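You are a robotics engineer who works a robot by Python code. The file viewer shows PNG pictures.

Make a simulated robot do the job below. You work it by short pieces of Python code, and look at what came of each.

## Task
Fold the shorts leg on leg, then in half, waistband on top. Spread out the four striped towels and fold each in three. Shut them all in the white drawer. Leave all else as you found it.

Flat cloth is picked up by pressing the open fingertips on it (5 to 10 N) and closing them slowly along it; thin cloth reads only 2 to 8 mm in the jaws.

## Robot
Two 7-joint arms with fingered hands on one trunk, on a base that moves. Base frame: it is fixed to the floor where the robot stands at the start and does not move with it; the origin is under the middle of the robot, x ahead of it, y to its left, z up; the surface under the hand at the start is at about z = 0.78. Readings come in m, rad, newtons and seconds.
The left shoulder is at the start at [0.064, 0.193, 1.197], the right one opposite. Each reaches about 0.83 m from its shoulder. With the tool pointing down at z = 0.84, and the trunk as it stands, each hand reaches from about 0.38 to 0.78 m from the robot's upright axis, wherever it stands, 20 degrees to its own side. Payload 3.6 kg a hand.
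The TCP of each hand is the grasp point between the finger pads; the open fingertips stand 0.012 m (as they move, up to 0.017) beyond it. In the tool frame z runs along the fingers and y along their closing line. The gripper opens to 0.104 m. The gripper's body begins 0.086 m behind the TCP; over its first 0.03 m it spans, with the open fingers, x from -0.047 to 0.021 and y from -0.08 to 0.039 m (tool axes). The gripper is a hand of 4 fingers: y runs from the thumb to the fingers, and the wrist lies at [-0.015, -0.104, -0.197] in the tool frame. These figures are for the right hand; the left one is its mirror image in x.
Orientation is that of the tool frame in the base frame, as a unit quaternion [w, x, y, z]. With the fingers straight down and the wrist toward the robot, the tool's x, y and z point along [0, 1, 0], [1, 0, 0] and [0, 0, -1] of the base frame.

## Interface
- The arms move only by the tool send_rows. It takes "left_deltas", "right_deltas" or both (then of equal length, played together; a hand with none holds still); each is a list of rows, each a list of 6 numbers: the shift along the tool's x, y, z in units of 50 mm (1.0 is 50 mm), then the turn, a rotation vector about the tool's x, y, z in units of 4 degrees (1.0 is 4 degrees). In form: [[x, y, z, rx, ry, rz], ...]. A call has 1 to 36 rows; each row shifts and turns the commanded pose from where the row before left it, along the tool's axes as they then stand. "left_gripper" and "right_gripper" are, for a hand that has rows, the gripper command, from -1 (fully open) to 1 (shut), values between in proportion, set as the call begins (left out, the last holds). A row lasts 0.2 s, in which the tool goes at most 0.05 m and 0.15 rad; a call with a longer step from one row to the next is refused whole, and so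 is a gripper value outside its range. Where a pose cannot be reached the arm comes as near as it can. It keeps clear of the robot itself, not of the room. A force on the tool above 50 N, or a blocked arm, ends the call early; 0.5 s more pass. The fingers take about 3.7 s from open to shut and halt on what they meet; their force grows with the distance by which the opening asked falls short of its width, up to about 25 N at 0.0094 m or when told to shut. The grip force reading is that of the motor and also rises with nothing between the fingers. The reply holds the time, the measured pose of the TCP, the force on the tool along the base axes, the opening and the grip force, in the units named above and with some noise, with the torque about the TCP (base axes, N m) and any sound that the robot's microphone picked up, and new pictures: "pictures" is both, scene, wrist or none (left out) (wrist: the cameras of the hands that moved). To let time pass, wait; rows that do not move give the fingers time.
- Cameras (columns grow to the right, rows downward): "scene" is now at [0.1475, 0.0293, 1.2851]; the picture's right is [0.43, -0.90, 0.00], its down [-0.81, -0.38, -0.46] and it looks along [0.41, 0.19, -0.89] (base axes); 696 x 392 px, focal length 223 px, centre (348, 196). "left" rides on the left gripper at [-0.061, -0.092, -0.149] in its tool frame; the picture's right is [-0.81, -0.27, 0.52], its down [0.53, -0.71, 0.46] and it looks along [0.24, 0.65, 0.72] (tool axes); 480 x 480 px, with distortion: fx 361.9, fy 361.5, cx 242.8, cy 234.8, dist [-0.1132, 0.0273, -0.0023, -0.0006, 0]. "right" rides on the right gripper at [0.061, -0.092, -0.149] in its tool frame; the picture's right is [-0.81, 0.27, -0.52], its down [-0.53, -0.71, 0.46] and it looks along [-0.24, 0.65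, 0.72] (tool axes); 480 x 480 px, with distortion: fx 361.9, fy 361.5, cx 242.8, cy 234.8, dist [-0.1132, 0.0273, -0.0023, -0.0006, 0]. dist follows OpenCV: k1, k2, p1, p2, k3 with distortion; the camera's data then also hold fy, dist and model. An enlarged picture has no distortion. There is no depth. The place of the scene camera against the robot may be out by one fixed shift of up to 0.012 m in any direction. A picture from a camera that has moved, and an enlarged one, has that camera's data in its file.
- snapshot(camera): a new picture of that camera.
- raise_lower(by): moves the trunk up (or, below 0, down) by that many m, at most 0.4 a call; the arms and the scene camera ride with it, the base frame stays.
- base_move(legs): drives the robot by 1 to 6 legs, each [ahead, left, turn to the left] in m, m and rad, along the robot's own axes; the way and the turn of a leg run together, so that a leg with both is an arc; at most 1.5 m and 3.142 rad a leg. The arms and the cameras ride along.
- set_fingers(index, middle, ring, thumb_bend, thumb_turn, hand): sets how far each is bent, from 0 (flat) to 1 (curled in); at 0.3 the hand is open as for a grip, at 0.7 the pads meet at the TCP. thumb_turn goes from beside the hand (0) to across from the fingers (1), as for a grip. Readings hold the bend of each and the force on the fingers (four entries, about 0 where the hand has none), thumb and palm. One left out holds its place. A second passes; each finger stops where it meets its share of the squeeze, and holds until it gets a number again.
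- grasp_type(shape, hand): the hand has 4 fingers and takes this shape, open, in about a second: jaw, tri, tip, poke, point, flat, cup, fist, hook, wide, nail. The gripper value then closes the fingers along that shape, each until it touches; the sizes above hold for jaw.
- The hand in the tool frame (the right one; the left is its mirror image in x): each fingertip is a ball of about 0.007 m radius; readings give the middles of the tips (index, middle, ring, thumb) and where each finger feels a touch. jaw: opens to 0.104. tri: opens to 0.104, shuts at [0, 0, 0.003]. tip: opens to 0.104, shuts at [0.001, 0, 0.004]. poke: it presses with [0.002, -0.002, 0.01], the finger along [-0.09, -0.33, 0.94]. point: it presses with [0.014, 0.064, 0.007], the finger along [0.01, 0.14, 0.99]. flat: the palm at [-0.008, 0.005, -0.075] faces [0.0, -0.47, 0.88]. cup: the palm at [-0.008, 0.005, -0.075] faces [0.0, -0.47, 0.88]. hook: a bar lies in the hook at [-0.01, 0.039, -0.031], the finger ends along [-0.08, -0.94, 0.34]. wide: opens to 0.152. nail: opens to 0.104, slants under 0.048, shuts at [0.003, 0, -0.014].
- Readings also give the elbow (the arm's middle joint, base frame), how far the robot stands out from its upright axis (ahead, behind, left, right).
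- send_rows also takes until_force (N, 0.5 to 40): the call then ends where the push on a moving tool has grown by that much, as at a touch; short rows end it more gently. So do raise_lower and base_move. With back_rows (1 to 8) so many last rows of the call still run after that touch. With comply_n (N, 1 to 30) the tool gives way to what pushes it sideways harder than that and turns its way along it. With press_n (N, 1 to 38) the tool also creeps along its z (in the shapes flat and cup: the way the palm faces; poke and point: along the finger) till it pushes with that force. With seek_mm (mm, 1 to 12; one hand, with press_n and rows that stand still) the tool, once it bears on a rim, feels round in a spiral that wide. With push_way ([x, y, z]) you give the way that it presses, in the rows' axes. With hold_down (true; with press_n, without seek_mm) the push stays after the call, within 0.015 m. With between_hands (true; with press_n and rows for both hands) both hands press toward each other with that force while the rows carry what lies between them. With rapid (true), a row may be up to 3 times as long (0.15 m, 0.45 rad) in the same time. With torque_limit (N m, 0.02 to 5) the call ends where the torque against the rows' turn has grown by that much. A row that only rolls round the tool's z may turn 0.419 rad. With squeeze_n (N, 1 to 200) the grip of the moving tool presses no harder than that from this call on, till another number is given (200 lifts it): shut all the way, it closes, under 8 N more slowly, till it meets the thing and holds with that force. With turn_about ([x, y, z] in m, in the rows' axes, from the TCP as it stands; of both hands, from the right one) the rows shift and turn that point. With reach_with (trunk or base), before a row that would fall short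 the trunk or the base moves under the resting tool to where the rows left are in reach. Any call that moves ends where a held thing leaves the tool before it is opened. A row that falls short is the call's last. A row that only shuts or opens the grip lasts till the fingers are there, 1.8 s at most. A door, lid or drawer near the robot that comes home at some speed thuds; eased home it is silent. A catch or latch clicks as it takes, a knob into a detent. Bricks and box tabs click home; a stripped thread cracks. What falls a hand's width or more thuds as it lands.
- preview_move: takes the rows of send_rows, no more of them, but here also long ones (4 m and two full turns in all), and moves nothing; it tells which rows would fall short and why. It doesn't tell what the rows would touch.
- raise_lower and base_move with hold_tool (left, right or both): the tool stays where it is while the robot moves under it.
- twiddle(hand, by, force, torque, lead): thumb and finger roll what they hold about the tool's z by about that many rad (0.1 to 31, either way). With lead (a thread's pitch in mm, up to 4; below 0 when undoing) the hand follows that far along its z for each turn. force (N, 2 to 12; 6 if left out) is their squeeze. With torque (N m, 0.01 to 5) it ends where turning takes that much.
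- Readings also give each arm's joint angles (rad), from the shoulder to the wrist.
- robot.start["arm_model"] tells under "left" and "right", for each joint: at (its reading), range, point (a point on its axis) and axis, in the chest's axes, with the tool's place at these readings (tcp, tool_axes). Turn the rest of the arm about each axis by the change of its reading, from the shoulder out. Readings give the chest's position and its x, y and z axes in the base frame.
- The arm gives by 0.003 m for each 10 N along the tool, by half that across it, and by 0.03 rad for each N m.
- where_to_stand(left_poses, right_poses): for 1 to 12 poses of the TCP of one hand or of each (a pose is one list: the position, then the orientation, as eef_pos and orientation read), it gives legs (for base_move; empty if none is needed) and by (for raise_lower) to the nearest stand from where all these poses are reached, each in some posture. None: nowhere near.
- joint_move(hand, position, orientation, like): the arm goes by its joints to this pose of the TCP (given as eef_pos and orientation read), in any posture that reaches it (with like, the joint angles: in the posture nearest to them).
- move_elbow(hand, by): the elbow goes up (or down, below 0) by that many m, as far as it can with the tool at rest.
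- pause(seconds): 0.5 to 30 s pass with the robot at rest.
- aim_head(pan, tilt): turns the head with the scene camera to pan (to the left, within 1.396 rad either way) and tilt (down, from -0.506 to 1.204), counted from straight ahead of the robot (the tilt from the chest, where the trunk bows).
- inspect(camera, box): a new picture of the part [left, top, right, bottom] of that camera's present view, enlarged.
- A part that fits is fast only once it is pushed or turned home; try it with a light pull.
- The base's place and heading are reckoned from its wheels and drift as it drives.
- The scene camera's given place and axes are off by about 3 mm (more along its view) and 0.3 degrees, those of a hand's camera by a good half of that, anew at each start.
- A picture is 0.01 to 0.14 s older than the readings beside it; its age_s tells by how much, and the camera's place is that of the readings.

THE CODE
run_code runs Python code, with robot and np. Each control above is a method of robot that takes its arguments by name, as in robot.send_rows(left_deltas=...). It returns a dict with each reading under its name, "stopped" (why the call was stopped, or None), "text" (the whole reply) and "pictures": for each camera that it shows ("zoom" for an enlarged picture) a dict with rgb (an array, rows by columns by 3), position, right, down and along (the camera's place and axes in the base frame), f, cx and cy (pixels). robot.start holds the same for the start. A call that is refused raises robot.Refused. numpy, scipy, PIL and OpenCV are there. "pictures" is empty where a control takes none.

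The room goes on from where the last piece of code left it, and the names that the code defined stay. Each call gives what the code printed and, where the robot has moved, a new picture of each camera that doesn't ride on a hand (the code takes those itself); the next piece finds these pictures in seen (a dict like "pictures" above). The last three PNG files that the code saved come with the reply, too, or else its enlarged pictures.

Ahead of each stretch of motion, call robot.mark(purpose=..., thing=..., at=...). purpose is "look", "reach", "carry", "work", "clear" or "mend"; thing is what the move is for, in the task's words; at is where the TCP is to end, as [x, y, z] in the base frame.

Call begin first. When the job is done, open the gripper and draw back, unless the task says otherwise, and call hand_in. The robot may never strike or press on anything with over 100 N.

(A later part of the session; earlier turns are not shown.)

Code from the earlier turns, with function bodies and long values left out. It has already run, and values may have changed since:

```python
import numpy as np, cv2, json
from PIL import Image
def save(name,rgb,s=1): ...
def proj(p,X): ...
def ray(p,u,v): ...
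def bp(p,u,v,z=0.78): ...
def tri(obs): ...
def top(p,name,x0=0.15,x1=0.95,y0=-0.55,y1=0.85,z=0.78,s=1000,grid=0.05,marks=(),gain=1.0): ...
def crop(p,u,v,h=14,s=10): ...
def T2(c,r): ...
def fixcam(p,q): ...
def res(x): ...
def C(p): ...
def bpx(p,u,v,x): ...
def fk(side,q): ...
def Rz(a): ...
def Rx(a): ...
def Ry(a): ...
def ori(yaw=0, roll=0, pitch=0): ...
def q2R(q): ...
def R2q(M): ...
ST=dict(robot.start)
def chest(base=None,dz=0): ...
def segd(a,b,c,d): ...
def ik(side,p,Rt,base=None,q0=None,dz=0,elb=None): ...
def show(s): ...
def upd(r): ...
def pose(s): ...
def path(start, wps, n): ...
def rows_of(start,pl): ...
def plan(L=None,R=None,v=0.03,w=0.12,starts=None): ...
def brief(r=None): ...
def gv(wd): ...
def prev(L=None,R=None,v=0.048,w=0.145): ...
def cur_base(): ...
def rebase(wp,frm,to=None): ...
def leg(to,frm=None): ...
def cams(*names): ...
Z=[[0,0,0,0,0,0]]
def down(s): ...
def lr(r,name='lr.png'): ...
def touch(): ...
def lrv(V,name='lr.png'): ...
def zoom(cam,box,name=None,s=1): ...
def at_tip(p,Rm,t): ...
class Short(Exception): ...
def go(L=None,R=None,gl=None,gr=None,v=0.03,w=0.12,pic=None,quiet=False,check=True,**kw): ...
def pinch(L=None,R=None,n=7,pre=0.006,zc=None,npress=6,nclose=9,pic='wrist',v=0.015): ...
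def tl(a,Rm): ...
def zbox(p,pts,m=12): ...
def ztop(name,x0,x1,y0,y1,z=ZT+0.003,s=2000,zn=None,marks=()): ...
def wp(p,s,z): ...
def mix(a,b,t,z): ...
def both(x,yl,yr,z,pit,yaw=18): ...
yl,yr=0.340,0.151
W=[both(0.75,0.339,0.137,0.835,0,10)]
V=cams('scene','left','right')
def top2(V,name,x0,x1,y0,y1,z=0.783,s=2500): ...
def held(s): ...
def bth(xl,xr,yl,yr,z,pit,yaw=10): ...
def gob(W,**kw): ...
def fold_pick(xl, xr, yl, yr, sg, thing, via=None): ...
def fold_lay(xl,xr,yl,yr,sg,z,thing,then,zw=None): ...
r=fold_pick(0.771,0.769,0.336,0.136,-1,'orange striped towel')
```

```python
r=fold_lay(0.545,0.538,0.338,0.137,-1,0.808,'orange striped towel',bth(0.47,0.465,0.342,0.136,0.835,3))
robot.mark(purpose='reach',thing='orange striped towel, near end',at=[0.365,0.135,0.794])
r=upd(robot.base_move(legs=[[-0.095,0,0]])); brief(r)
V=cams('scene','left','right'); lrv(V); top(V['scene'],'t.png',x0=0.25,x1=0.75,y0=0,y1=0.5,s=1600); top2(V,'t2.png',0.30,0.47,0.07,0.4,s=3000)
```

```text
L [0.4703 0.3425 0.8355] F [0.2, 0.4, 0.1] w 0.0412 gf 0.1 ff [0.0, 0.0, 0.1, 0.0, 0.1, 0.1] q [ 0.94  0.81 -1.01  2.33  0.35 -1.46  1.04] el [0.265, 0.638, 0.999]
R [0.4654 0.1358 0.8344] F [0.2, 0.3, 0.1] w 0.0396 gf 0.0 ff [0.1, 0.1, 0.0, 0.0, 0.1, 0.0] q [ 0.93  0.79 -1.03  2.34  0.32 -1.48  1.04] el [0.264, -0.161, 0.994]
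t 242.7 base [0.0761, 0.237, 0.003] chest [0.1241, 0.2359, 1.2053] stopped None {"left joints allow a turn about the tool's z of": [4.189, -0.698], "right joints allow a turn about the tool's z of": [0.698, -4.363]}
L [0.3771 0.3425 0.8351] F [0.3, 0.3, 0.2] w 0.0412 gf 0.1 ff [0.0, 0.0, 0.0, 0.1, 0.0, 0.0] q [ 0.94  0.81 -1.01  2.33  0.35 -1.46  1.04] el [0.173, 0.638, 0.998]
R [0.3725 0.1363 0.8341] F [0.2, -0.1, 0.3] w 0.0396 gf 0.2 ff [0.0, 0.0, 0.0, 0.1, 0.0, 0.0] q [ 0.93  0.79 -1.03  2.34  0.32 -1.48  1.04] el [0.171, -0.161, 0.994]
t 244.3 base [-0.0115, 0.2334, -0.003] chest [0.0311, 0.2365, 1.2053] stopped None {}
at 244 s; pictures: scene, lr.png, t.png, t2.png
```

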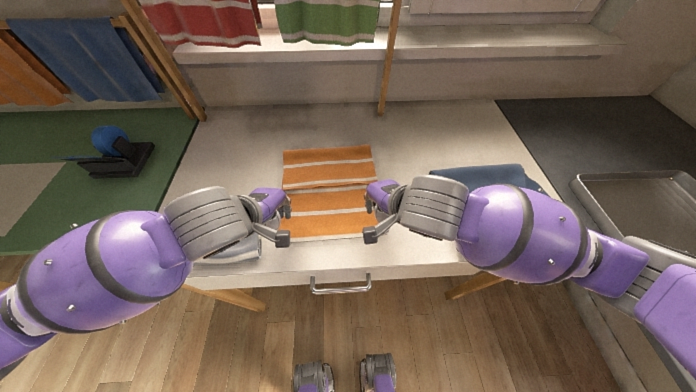

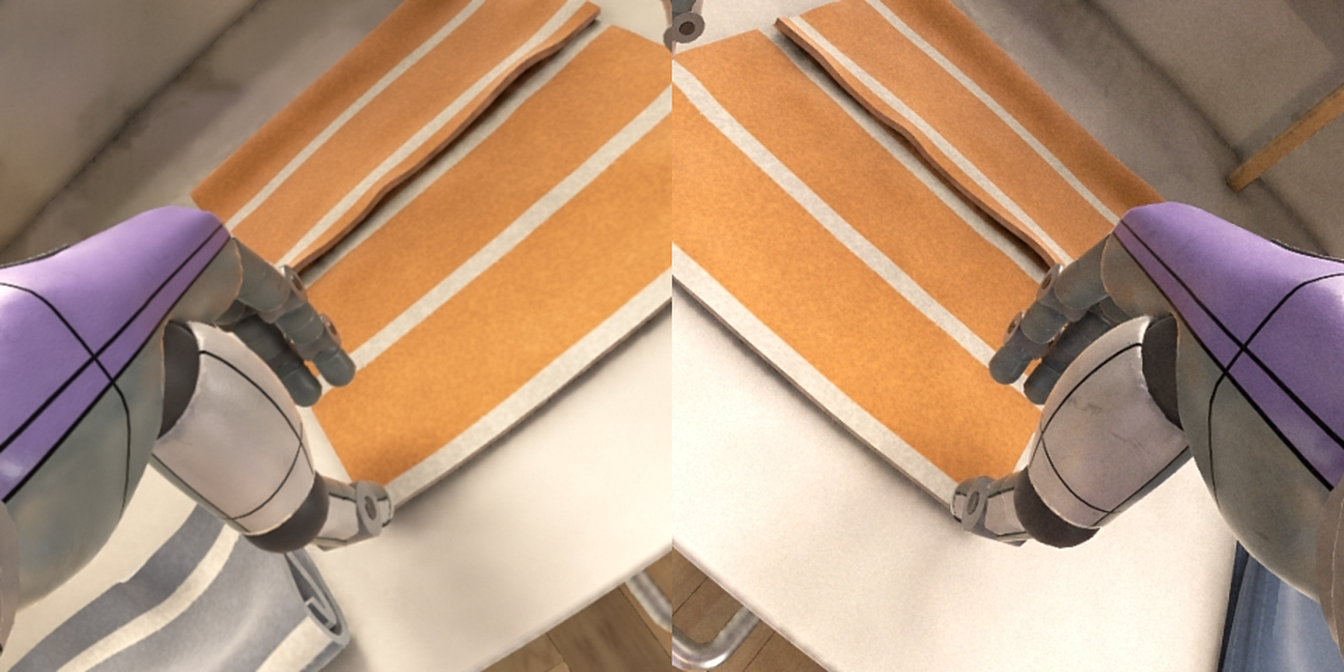

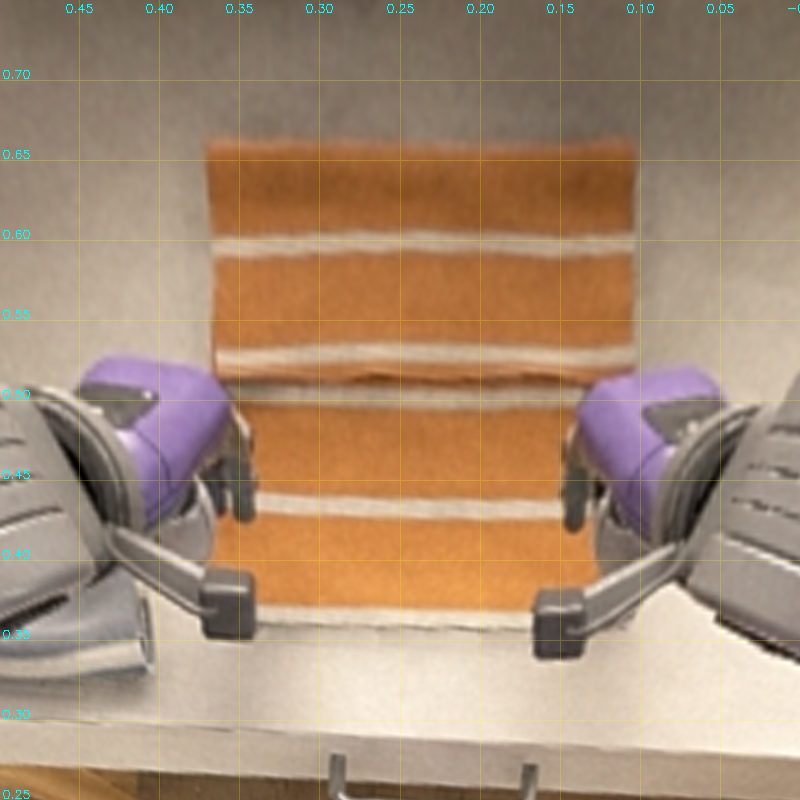

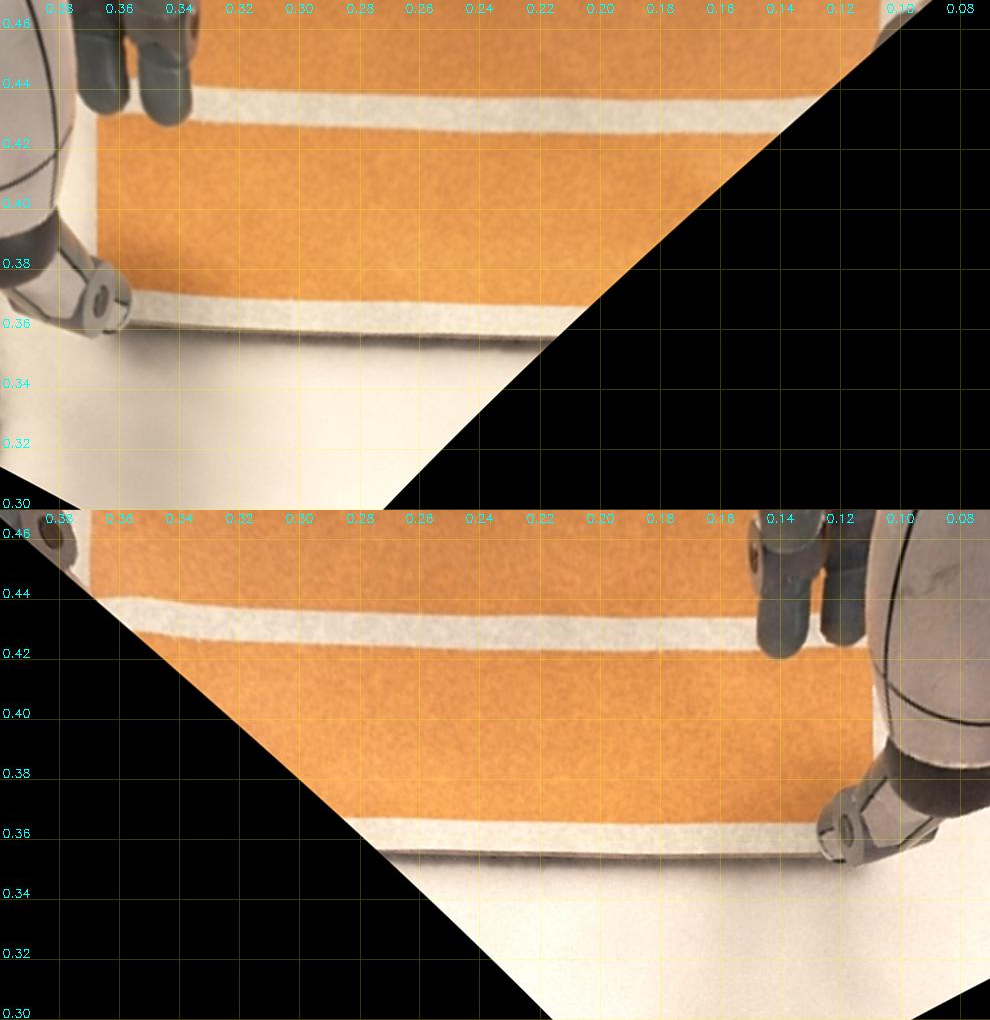

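```python
r=fold_pick(0.372,0.366,0.341,0.136,1,'orange striped towel')
lr(r); top(C(r['pictures']['scene']),'t.png',x0=0.25,x1=0.75,y0=0,y1=0.5,s=1600)
```

```text
L [0.3722 0.3405 0.7963] F [0.0, -0.1, 6.0] w 0.0 gf 24.9 ff [0.0, 0.0, 0.1, 0.1, 0.1, 0.1] q [ 0.82  0.81 -1.07  2.27  0.13 -1.33  1.07] el [0.148, 0.637, 0.985]
R [0.3662 0.1373 0.795 ] F [0.2, 1.2, 5.7] w 0.0 gf 25.1 ff [0.1, 0.1, 0.0, 0.0, 0.1, 0.1] q [ 0.82  0.8  -1.08  2.28  0.1  -1.35  1.08] el [0.145, -0.161, 0.981]
t 250.0 base [-0.0119, 0.2334, -0.003] chest [0.0299, 0.2365, 1.2053] stopped None {'left_mean force': [0.15, -0.22, 6.14], 'right_mean force': [0.78, 1.21, 5.93], "left joints allow a turn about the tool's z of": [4.538, -1.571], "right joints allow a turn about the tool's z of": [1.571, -4.538]}
left ff [0.0, 0.1, 0.0, 0.0, 0.0, 0.1] tips [[-0.0059, 0.0042, 0.0049], [0.0102, 0.0061, 0.0044], [0.0282, -0.0005, 0.0013], [-0.0006, -0.0103, 0.0044]]
right ff [0.0, 0.0, 0.0, 0.1, 0.0, 0.0] tips [[0.0061, 0.0057, 0.0056], [-0.0099, 0.0058, 0.0037], [-0.0274, -0.0005, -0.0001], [0.0004, -0.0095, 0.0042]]
held True True
at 252 s; pictures: scene, lr.png, t.png
```

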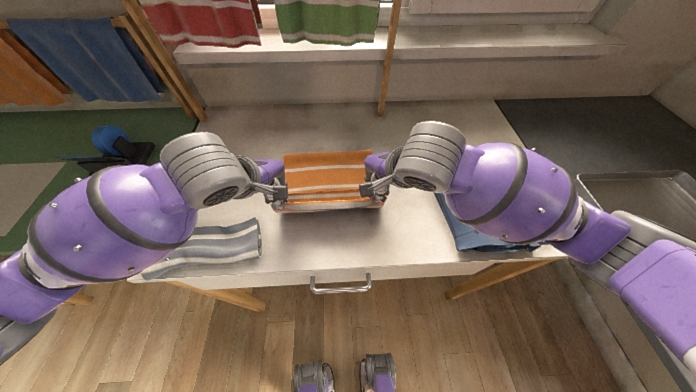

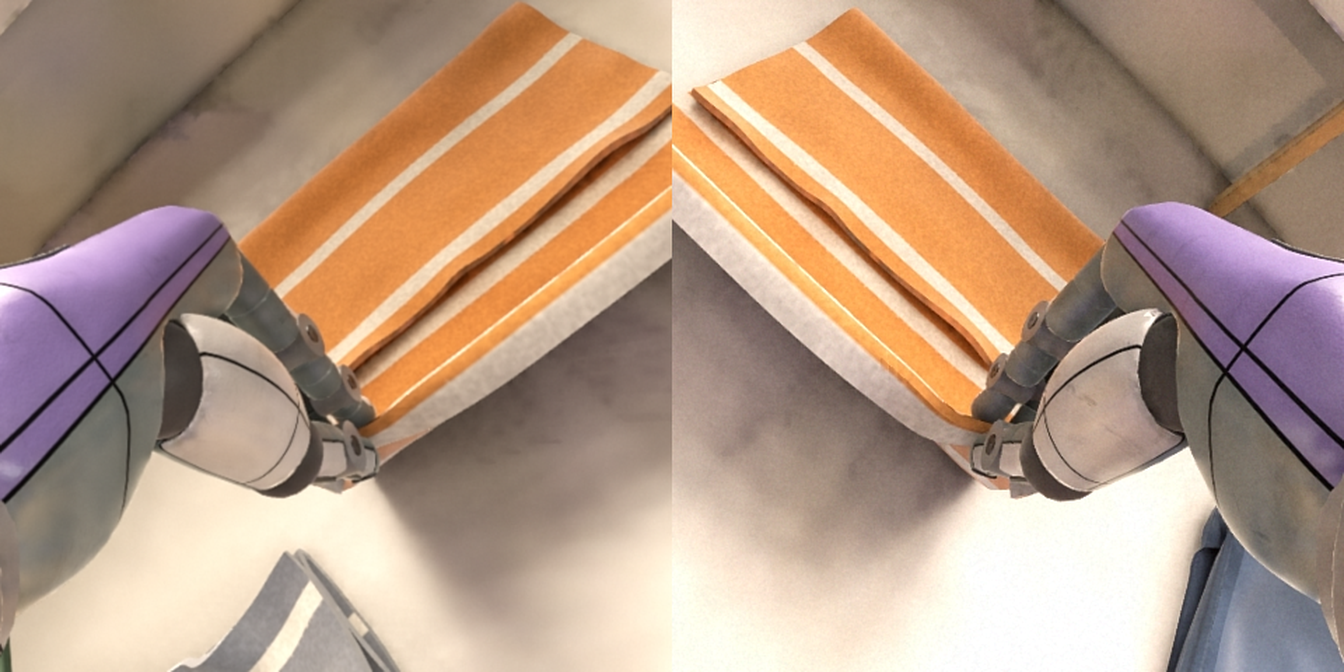

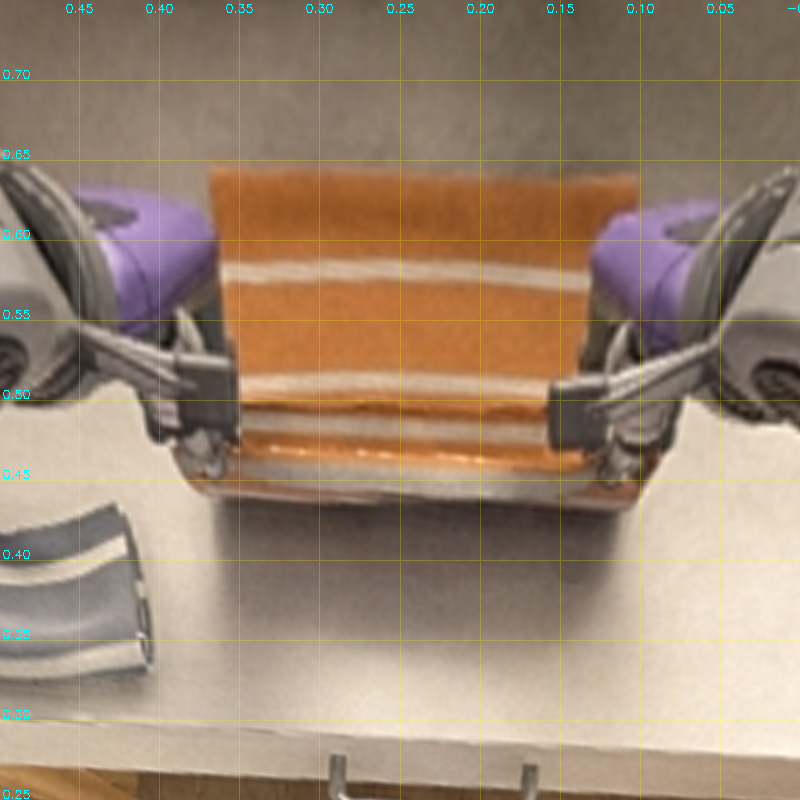

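```python
r=fold_lay(0.595,0.590,0.341,0.136,1,0.817,'orange striped towel',(((0.63,0.36,0.865),ori(-40)),((0.625,0.115,0.865),ori(40))))
lr(r); zz=ztop('t.png',0.42,0.72,0.05,0.42,z=0.795,s=2400,zn='z1.png')
```

```text
L [0.631  0.3613 0.8633] F [0.3, 0.4, 0.1] w 0.04 gf 0.0 ff [0.1, 0.1, 0.0, 0.1, 0.0, 0.0] q [ 1.45  0.51 -0.98  1.19  1.15 -1.   -0.22] el [0.297, 0.56, 1.058]
R [0.6251 0.1142 0.8643] F [0.2, -0.2, 0.2] w 0.0388 gf 0.1 ff [0.0, 0.0, 0.0, 0.0, 0.1, 0.1] q [ 1.45  0.52 -0.98  1.23  1.13 -1.   -0.19] el [0.294, -0.09, 1.057]
t 258.4 base [-0.0119, 0.2334, -0.003] chest [0.0304, 0.2365, 1.2054] stopped None {"left joints allow a turn about the tool's z of": [0.698, -2.094], "right joints allow a turn about the tool's z of": [2.269, -0.698]}
at 258 s; pictures: scene, lr.png, z1.png, t.png
```

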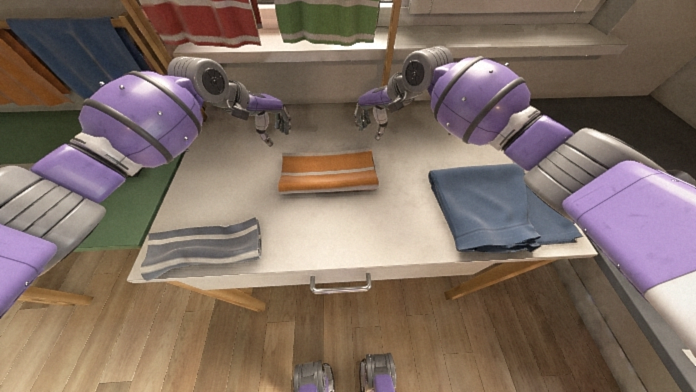

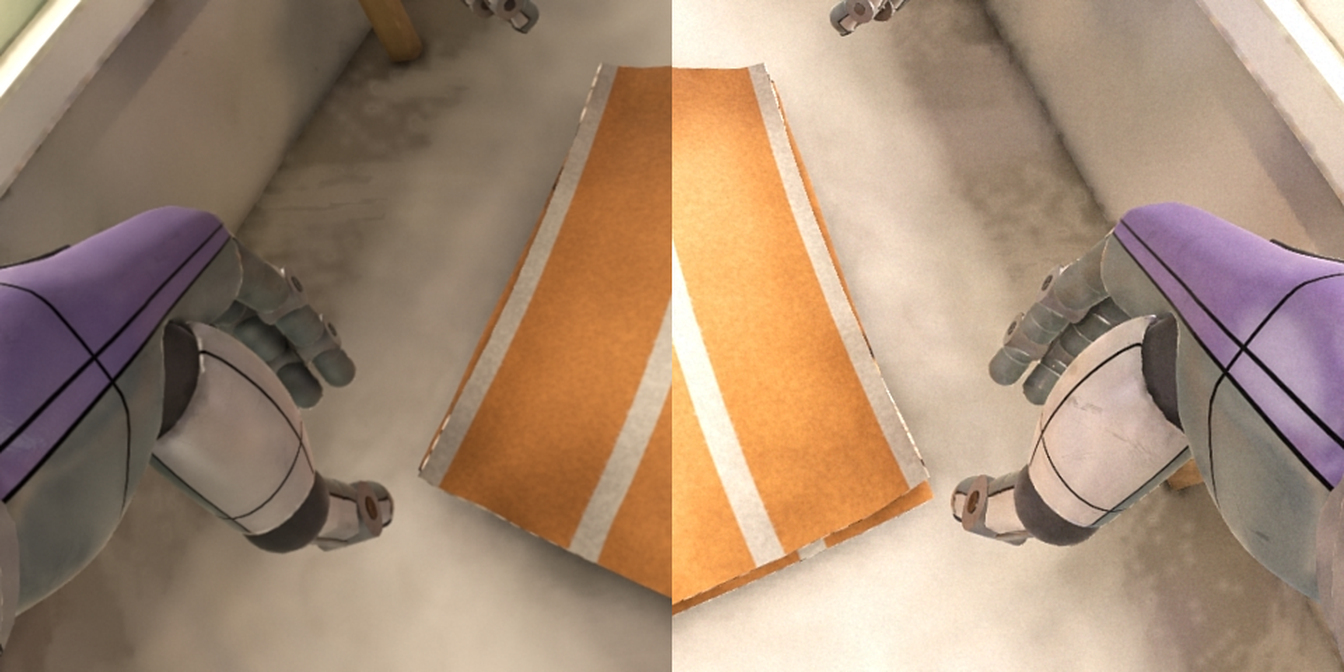

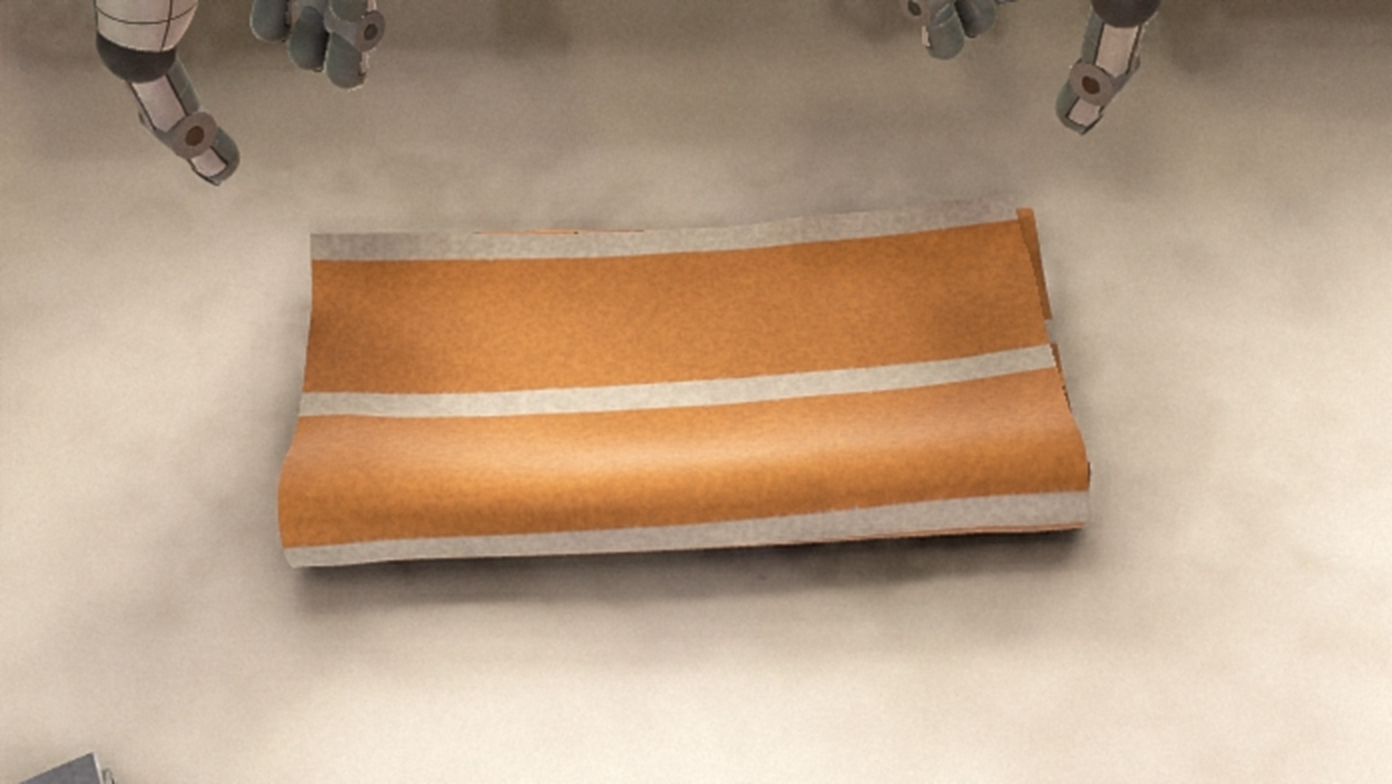

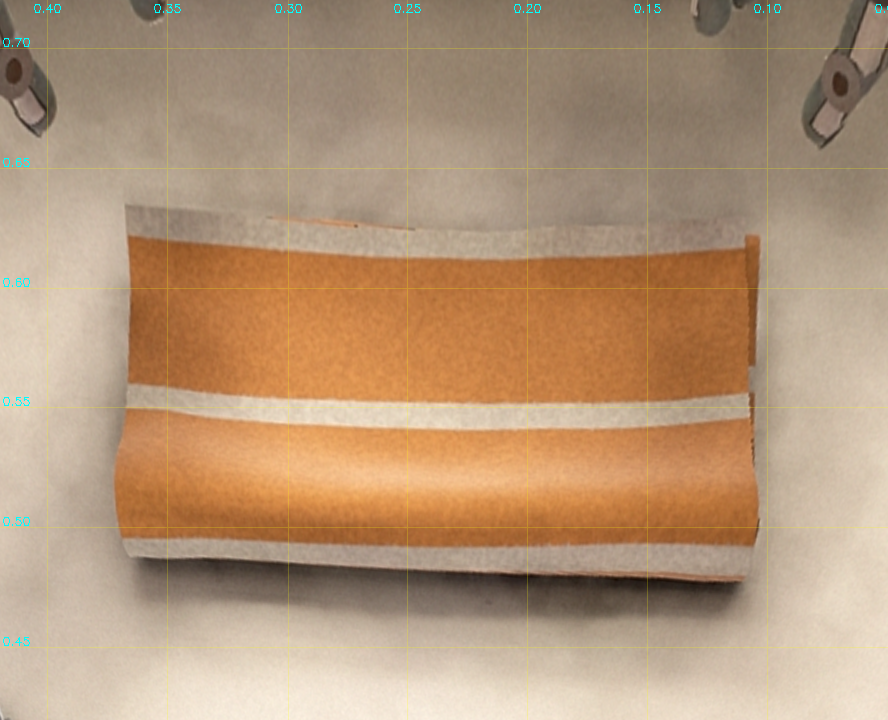

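```python
robot.mark(purpose='reach',thing='folded orange towel',at=[0.56,0.335,0.803])
O=ori(-8)
go(L=[((0.575,0.34,0.845),ori(-15)),((0.56,0.333,0.806),O)],gl=gv(0.07),v=[0.02,0.012],quiet=True)
r=upd(robot.send_rows(left_deltas=Z*4,press_n=3)); brief(r)
p0=pose('left')[0]
robot.mark(purpose='carry',thing='folded orange towel, slide aside',at=list(p0+[-0.032,0.285,0]))
r=go(L=[(p0+[-0.003,0.02,0],O),(p0+[-0.032,0.285,0],O)],v=[0.008,0.02],press_n=3,pic='both'); lr(r)
```

```text
L [0.5606 0.333  0.8065] F [0.8, -0.2, 2.7] w 0.0704 gf 0.1 ff [0.0, 0.0, 0.1, 0.1, 0.0, 0.1] q [ 1.22  0.53 -1.04  1.61  0.45 -1.17  0.81] el [0.256, 0.566, 1.005]
R [0.6251 0.1143 0.865 ] F [0.2, -0.1, 0.2] w 0.0388 gf 0.0 ff [0.0, 0.0, 0.0, 0.1, 0.1, 0.1] q [ 1.45  0.52 -0.98  1.23  1.13 -1.01 -0.19] el [0.295, -0.09, 1.057]
t 261.4 base [-0.0119, 0.2334, -0.003] chest [0.0304, 0.2364, 1.205] stopped None {'left_mean force': [0.77, -0.2, 2.54], 'right_mean force': [0.24, -0.05, 0.26], "left joints allow a turn about the tool's z of": [1.745, -1.92]}
L [0.528  0.6174 0.8032] F [0.5, -1.0, 3.0] w 0.052 gf 0.5 ff [0.0, 0.0, 0.0, 0.1, 0.1, 0.0] q [ 1.04  1.12 -0.87  1.5   1.09 -0.69  0.22] el [0.153, 0.7, 1.078]
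R [0.6251 0.1141 0.865 ] F [0.3, 0.0, 0.2] w 0.0388 gf 0.1 ff [0.0, 0.1, 0.1, 0.0, 0.0, 0.0] q [ 1.45  0.52 -0.98  1.23  1.13 -1.01 -0.19] el [0.295, -0.09, 1.057]
t 265.3 base [-0.0119, 0.2334, -0.003] chest [0.0303, 0.2361, 1.205] stopped None {"left joints allow a turn about the tool's z of": [1.222, -2.618]}
at 265 s; pictures: scene, lr.png
```

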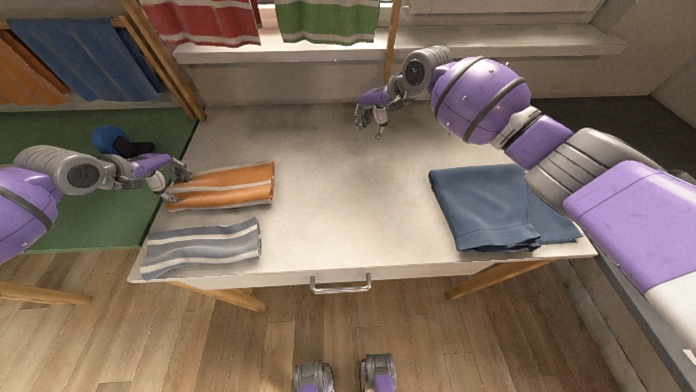

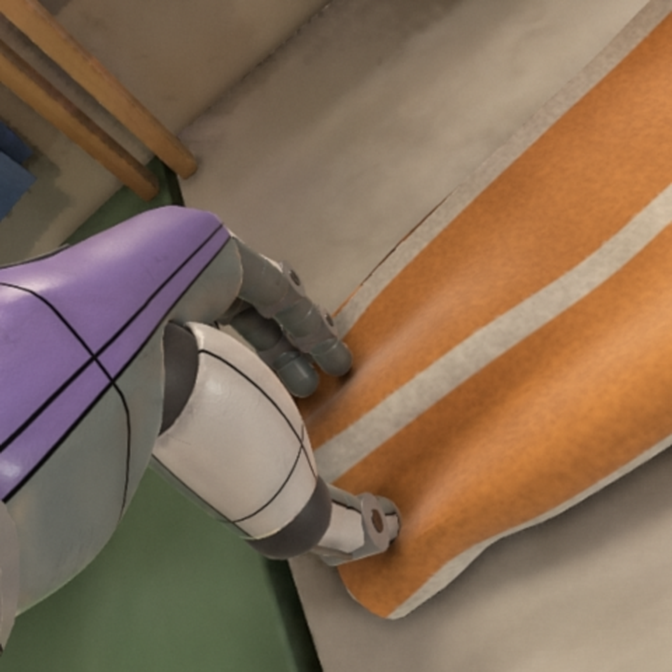

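```python
robot.mark(purpose='clear',thing='folded orange towel',at=[0.55,0.40,0.93])
p0,R_=pose('left')
r=go(L=[(p0+[0,0,0.04],R_),((0.54,0.52,0.90),tl(-15,ori(-10))),((0.57,0.37,0.95),tl(-55,ori(-10)))],R=[((0.615,0.113,0.872),tl(-5,ori(36))),((0.59,0.112,0.91),tl(-25,ori(22))),((0.57,0.11,0.95),tl(-55,ori(10)))],gl=gv(0.04),v=[0.014,0.035,0.035],pic='wrist'); lr(r)
V={k:C(p) for k,p in r['pictures'].items()}
zz=zoom('scene',[130,0,420,70],'z1.png',2)
for pit in(-110,-118):
    PL=[0.785,0.315,1.035]+R2q(tl(pit,ori(-10))); PR=[0.78,0.125,1.03]+R2q(tl(pit,ori(10)))
    print(robot.where_to_stand(left_poses=[PL],right_poses=[PR])['text'])
    for B,dz in(((0.08,0.22,0),-0.1),((0.05,0.22,0),-0.15),((0.03,0.22,0),-0.2)):
        print(B,dz,show(ik('left',PL[:3],tl(pit,ori(-10)),B,q0=[1.2,0.2,-0.3,0.6,0,1.0,0.3],dz=dz)))
```

```text
L [0.5286 0.6123 0.8491] F [0.0, 0.6, 0.0] w 0.0372 gf 0.0 ff [0.0, 0.0, 0.0, 0.0, 0.0, 0.0] q [ 1.06  1.19 -0.84  1.63  1.06 -0.75  0.29] el [0.144, 0.711, 1.097]
R [0.6122 0.1132 0.8744] F [0.2, -0.3, 0.2] w 0.0388 gf 0.0 ff [0.0, 0.0, 0.0, 0.0, 0.0, 0.1] q [ 1.37  0.63 -1.    1.49  0.91 -0.92  0.11] el [0.269, -0.121, 1.047]
t 266.6 base [-0.0119, 0.2334, -0.001] chest [0.0309, 0.2366, 1.2044] stopped stopped in row 4 (left hand): the held thing left the tool; the commanded pose is now the measured one {"left joints allow a turn about the tool's z of": [1.571, -2.967], "right joints allow a turn about the tool's z of": [2.443, -1.222], 'stopped in row 4 (left hand)': 'the held thing left the tool; the commanded pose is now the measured one'}
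Traceback (most recent call last):
  File "code70", line 4, in <module>
    r=go(L=[(p0+[0,0,0.04],R_),((0.54,0.52,0.90),tl(-15,ori(-10))),((0.57,0.37,0.95),tl(-55,ori(-10)))],R=[((0.615,0.113,0.872),tl(-5,ori(36))),((0.59,0.112,0.91),tl(-25,ori(22))),((0.57,0.11,0.95),tl(-55,ori(10)))],gl=gv(0.04),v=[0.014,0.035,0.035],pic='wrist'); lr(r)
  File "code21", line 18, in go
    if r['stopped'] and 'until_force' not in kw: raise Short(r['stopped'])
                                                 ^^^^^^^^^^^^^^^^^^^^^^^^^
Short: stopped in row 4 (left hand): the held thing left the tool; the commanded pose is now the measured one
at 267 s; pictures: scene
```

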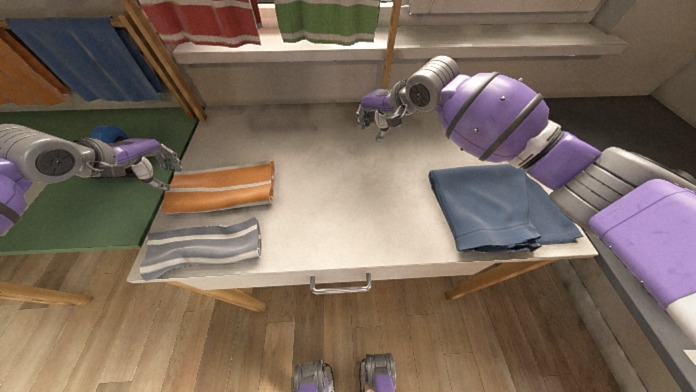

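```python
robot.mark(purpose='reach',thing='green striped towel',at=[0.785,0.315,1.03])
r=go(L=[((0.54,0.52,0.90),tl(-15,ori(-10))),((0.57,0.35,0.96),tl(-60,ori(-10)))],R=[((0.59,0.112,0.91),tl(-25,ori(22))),((0.57,0.11,0.96),tl(-60,ori(10)))],v=0.035,pic='wrist'); lr(r)
V={k:C(p) for k,p in r['pictures'].items()}
zz=zoom('scene',[130,0,420,70],'z1.png',2)
for pit in(-110,-118):
    PL=[0.785,0.315,1.035]+R2q(tl(pit,ori(-10))); PR=[0.78,0.125,1.03]+R2q(tl(pit,ori(10)))
    print(robot.where_to_stand(left_poses=[PL],right_poses=[PR])['text'])
    for B,dz in(((0.08,0.22,0),-0.1),((0.05,0.22,0),-0.15),((0.03,0.22,0),-0.2)):
        print(B,dz,show(ik('left',PL[:3],tl(pit,ori(-10)),B,q0=[1.2,0.2,-0.3,0.6,0,1.0,0.3],dz=dz)))
```

```text
L [0.5692 0.3492 0.9608] F [0.4, 0.9, 0.2] w 0.0376 gf 0.0 ff [0.0, 0.1, 0.0, 0.0, 0.1, 0.0] q [ 0.66  0.51 -0.62  1.99 -0.88 -0.66  1.16] el [0.1301, 0.567, 0.926]
R [0.5697 0.1096 0.9602] F [0.0, -0.2, 0.2] w 0.0388 gf 0.0 ff [0.1, 0.0, 0.1, 0.1, 0.0, 0.0] q [ 0.6   0.48 -0.53  1.99 -0.85 -0.56  1.11] el [0.116, -0.089, 0.92]
t 269.3 base [-0.0119, 0.2334, -0.001] chest [0.0306, 0.2364, 1.2043] stopped None {"left joints allow a turn about the tool's z of": [2.094, -1.571], "right joints allow a turn about the tool's z of": [1.222, -1.92]}
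legs: [[0.15, 0.0, 0.0]]
by: -0.1
(0.08, 0.22, 0) -0.1 err 0.000 q [ 1.08 -0.07 -0.13  1.08 -0.01  0.84 -0.24] el [0.35 0.39 0.86] wr [0.63 0.35 0.87]
(0.05, 0.22, 0) -0.15 err 0.000 q [ 1.22 -0.08 -0.12  1.   -0.01  0.78 -0.23] el [0.35 0.39 0.84] wr [0.63 0.35 0.87]
(0.03, 0.22, 0) -0.2 err 0.000 q [ 1.34 -0.08 -0.1   0.95 -0.01  0.71 -0.22] el [0.35 0.39 0.82] wr [0.63 0.35 0.87]
legs: [[0.075, 0.0, 0.0]]
by: -0.3
(0.08, 0.22, 0) -0.1 err 0.000 q [ 1.2  -0.07 -0.14  0.81 -0.    1.13 -0.26] el [0.37 0.39 0.89] wr [0.66 0.35 0.85]
(0.05, 0.22, 0) -0.15 err 0.000 q [ 1.35 -0.08 -0.12  0.7  -0.    1.09 -0.24] el [0.37 0.39 0.87] wr [0.66 0.35 0.85]
(0.03, 0.22, 0) -0.2 err 0.000 q [ 1.47 -0.08 -0.11  0.63 -0.    1.03 -0.24] el [0.37 0.39 0.86] wr [0.66 0.35 0.85]
at 269 s; pictures: scene, lr.png, z1.png
```

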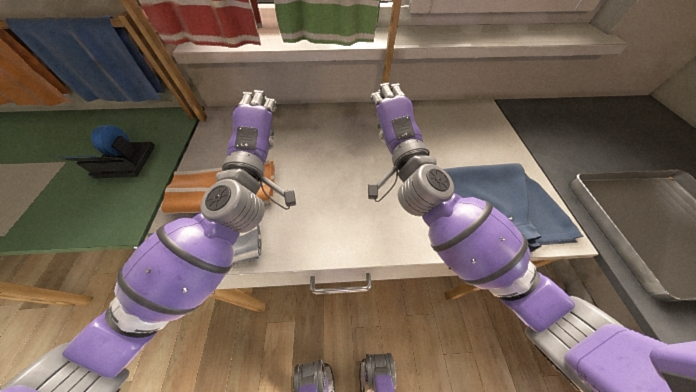

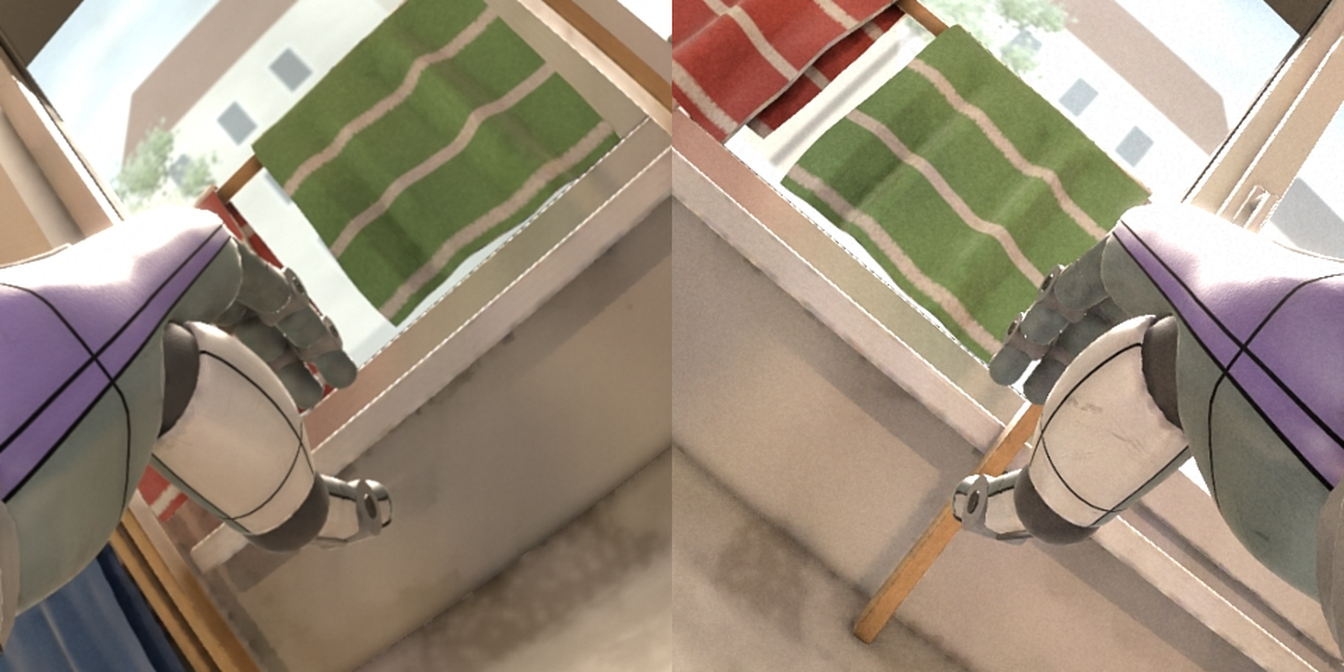

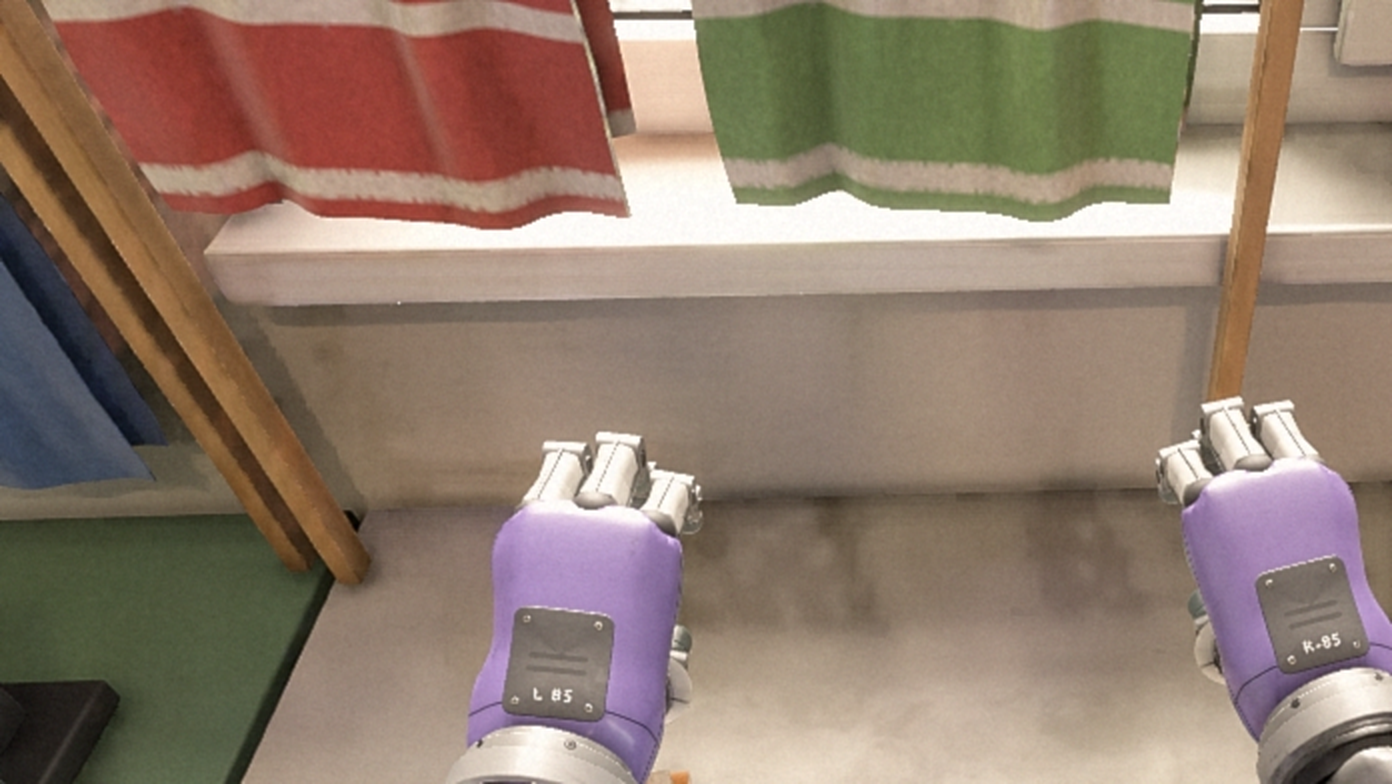

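```python
gBL,e=tri([(V['left'],397/1.4,325/1.4),(V['right'],(781-672)/1.4,184/1.4),(zz,737/2,204/2)]); print('BL',gBL,e)
gBR,e=tri([(V['left'],620/1.4,140/1.4),(zz,1170/2,203/2)]); print('BR',gBR,e)
print('sill',tri([(V['left'],190/1.4,553/1.4),(zz,205/2,254/2)]))
print('red BR',tri([(V['right'],(724-672)/1.4,141/1.4),(zz,630/2,216/2)]),'red back BR',tri([(V['right'],(764-672)/1.4,138/1.4),(zz,636/2,131/2)]))
print('green TL',tri([(V['left'],253/1.4,148/1.4),(V['right'],(952-672)/1.4,26/1.4)]))
for u_,v_ in[(785,206),(838,190),(880,208),(1040,221),(1105,201),(1140,203)]:
    o,d=ray(zz,u_/2,v_/2); t=(o[2]-(gBL[2]+(gBR[2]-gBL[2])*(u_-737)/433))/-d[2]; print(u_,o+d*t)
def up(pit,yaw): return tl(pit,ori(yaw))
for B in((-0.012,0.233,0),(0.02,0.233,0)):
    for nm,x,z,pit in(('grip',0.79,1.035,-140),('high',0.55,1.29,-90),('touch',0.755,1.24,-75),('mid',0.55,1.02,-65),('end',0.335,0.805,-50)):
        print(B,nm,show(ik('left',(x,0.33,z),up(pit,-175),B,q0=[1,0.5,-0.5,1.3,0.5,-0.6,-2.8])),'|',show(ik('right',(x,0.125,z),up(pit,175),B,q0=[1,0.5,-0.5,1.3,0.5,-0.6,-2.8])))
```

```text
BL [0.8038 0.3207 1.0126] [0.0014, 0.0013, 0.0009]
BR [0.7968 0.0905 1.0082] [0.0011, 0.0011]
sill (array([0.85  , 0.6269, 0.9792]), [0.0004, 0.0004])
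red BR (array([0.8063, 0.3788, 1.0079]), [0.0002, 0.0002]) red back BR (array([0.8316, 0.3698, 1.0365]), [0.0004, 0.0004])
green TL (array([0.7948, 0.3148, 1.219 ]), [0.0021, 0.0021])
785 [0.8002 0.2963 1.0121]
838 [0.8178 0.2685 1.0116]
880 [0.7959 0.2464 1.0111]
1040 [0.7777 0.1626 1.0095]
1105 [0.799  0.125  1.0089]
1140 [0.7959 0.1062 1.0085]
(-0.012, 0.233, 0) grip err 0.000 q [ 1.4  -0.33  0.67  0.5  -0.85  0.46 -2.97] el [0.31 0.34 1.04] wr [0.58 0.32 0.95] | err 0.000 q [ 1.36 -0.27  0.45  0.54 -0.64  0.41 -2.97] el [0.3  0.11 1.03] wr [0.58 0.13 0.95]
(-0.012, 0.233, 0) high err 0.000 q [ 2.    0.45 -0.82  1.98  0.85 -1.95 -2.03] el [0.34 0.54 1.21] wr [0.35 0.32 1.4 ] | err 0.000 q [ 1.96  0.48 -0.77  2.    0.85 -1.96 -2.08] el [ 0.34 -0.08  1.2 ] wr [0.35 0.13 1.4 ]
(-0.012, 0.233, 0) touch err 0.000 q [ 2.1  -0.01 -0.56  0.65  0.5  -1.55 -2.73] el [0.36 0.41 1.24] wr [0.59 0.32 1.39] | err 0.000 q [ 2.09  0.02 -0.56  0.68  0.52 -1.56 -2.75] el [0.36 0.05 1.24] wr [0.59 0.13 1.39]
(-0.012, 0.233, 0) mid err 0.000 q [ 1.32  0.34 -0.67  1.97  0.59 -1.97 -2.22] el [0.29 0.52 1.02] wr [0.42 0.32 1.2 ] | err 0.000 q [ 1.29  0.36 -0.63  1.98  0.59 -1.97 -2.26] el [ 0.29 -0.05  1.02] wr [0.42 0.13 1.2 ]
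(-0.012, 0.233, 0) end err 0.000 q [ 0.48  0.38 -0.7   2.33  0.2  -1.88 -2.23] el [0.08 0.53 0.9 ] wr [0.25 0.32 1.01] | err 0.000 q [ 0.46  0.43 -0.67  2.34  0.24 -1.85 -2.24] el [ 0.07 -0.07  0.91] wr [0.25 0.13 1.01]
(0.02, 0.233, 0) grip err 0.000 q [ 1.16 -0.34  0.32  0.88 -0.71  0.27 -2.83] el [0.3  0.33 0.99] wr [0.58 0.32 0.95] | err 0.000 q [ 1.14 -0.29  0.25  0.91 -0.65  0.25 -2.81] el [0.29 0.12 0.98] wr [0.58 0.13 0.95]
(0.02, 0.233, 0) high err 0.000 q [ 2.07  0.51 -0.89  2.09  0.97 -1.97 -1.9 ] el [0.36 0.56 1.23] wr [0.35 0.32 1.4 ] | err 0.000 q [ 2.04  0.54 -0.84  2.1   0.97 -1.97 -1.94] el [ 0.36 -0.1   1.22] wr [0.35 0.13 1.4 ]
(0.02, 0.233, 0) touch err 0.000 q [ 1.99  0.06 -0.55  0.98  0.5  -1.71 -2.64] el [0.39 0.43 1.21] wr [0.59 0.32 1.39] | err 0.000 q [ 1.98  0.09 -0.55  1.    0.52 -1.72 -2.66] el [0.39 0.03 1.21] wr [0.59 0.13 1.39]
(0.02, 0.233, 0) mid err 0.000 q [ 1.36  0.44 -0.78  2.1   0.7  -1.97 -2.05] el [0.32 0.54 1.03] wr [0.42 0.32 1.2 ] | err 0.000 q [ 1.34  0.48 -0.75  2.11  0.72 -1.96 -2.08] el [ 0.32 -0.08  1.03] wr [0.42 0.13 1.2 ]
(0.02, 0.233, 0) end err 0.000 q [ 0.39  0.4  -0.73  2.4   0.13 -1.88 -2.21] el [0.08 0.53 0.9 ] wr [0.25 0.32 1.01] | err 0.000 q [ 0.37  0.46 -0.69  2.43  0.18 -1.86 -2.22] el [ 0.08 -0.08  0.91] wr [0.25 0.13 1.01]
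at 269 s; pictures: none, as the robot has not moved
```

```python
def pu(xl,xr,yl,yr,zl,zr,pit,yaw=165): return ((xl,yl,zl),tl(pit,ori(-yaw))),((xr,yr,zr),tl(pit,ori(yaw)))
def pu1(x,yl,yr,z,pit,yaw=165): return pu(x,x,yl,yr,z,z,pit,yaw)
yl,yr=0.302,0.11
W=[pu1(0.62,0.335,0.11,0.985,-90,60),pu1(0.68,0.32,0.11,1.0,-115,115),pu(0.75,0.746,yl,yr,1.005,1.002,-140),pu(0.798,0.794,yl,yr,1.009,1.0055,-140),pu(0.798,0.794,yl,yr,1.028,1.0245,-140),
   pu1(0.70,yl,yr,1.12,-125),pu1(0.62,yl+.02,yr+.02,1.28,-110),pu1(0.58,0.335,0.143,1.31,-105),pu1(0.755,0.335,0.143,1.25,-85),pu1(0.55,0.335,0.143,1.03,-80),pu1(0.335,0.335,0.143,0.81,-62)]
r=prev([w_[0] for w_ in W],[w_[1] for w_ in W])
```

```text
left hand would fall short: row 4, 5 (row 4: the arm is stretched; short by 0.017 m and 0.0 rad; another posture of the arm reaches the last pose; with reach_with the robot looks for a place from which the rows are in reach)
right hand would fall short: row 4 (row 4: the arm is stretched; short by 0.005 m and 0.0 rad; another posture of the arm reaches the last pose; with reach_with the robot looks for a place from which the rows are in reach)
left fingertips at the last pose, as now bent (base frame): [[0.326, 0.335, 0.784], [0.328, 0.319, 0.788], [0.326, 0.303, 0.793], [0.351, 0.343, 0.833]]
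right fingertips at the last pose, as now bent (base frame): [[0.325, 0.145, 0.784], [0.327, 0.161, 0.788], [0.326, 0.178, 0.793], [0.35, 0.136, 0.833]]
at 269 s; pictures: scene
```

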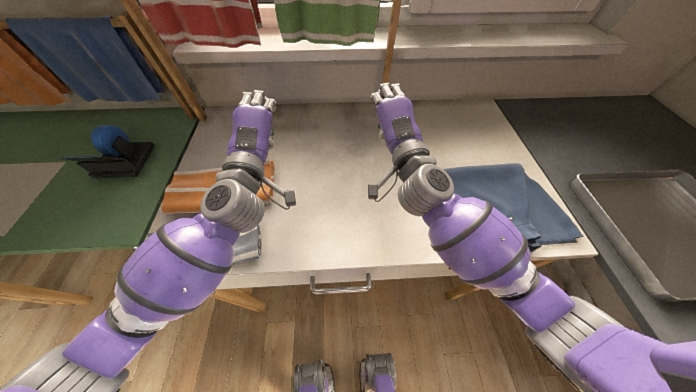

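```python
import inspect as _ins
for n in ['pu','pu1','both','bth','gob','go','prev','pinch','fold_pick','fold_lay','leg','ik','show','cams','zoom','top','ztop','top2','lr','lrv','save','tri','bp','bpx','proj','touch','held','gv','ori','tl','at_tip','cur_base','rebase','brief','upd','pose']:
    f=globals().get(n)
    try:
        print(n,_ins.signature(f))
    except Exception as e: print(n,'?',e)
V=cams('scene','left','right')
print(type(V), V.keys() if hasattr(V,'keys') else len(V))
print(list(ST.keys()))
```

```text
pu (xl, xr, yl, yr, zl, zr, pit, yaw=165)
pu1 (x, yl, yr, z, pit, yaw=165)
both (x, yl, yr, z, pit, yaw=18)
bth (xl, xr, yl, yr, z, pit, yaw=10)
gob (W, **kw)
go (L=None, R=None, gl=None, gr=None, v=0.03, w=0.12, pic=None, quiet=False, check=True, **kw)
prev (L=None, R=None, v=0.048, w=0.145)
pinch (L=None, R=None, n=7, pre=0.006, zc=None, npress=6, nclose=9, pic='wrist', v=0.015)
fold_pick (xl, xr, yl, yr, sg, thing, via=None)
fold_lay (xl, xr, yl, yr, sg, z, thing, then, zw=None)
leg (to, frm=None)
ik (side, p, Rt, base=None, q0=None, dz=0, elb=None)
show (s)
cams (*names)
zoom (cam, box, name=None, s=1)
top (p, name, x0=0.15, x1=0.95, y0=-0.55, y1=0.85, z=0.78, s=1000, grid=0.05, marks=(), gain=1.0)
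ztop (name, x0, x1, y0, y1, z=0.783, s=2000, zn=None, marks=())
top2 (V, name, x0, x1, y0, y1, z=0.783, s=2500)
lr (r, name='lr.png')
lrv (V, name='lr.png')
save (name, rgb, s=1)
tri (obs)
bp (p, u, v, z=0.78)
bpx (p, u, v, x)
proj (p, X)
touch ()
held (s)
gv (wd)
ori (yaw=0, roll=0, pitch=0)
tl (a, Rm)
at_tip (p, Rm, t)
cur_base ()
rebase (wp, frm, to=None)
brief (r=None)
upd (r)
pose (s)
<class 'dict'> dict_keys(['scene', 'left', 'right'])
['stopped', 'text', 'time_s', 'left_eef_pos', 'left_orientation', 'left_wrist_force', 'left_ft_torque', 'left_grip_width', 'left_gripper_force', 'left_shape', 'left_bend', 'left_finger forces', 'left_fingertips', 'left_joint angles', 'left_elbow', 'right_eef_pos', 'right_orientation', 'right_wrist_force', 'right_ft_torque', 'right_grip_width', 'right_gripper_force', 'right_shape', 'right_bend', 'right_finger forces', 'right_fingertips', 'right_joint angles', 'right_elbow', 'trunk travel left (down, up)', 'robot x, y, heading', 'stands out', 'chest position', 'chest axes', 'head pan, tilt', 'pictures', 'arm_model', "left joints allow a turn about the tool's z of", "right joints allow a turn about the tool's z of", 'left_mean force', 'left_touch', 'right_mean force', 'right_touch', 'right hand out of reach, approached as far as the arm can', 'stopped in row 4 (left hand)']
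at 269 s; pictures: none, as the robot has not moved
```

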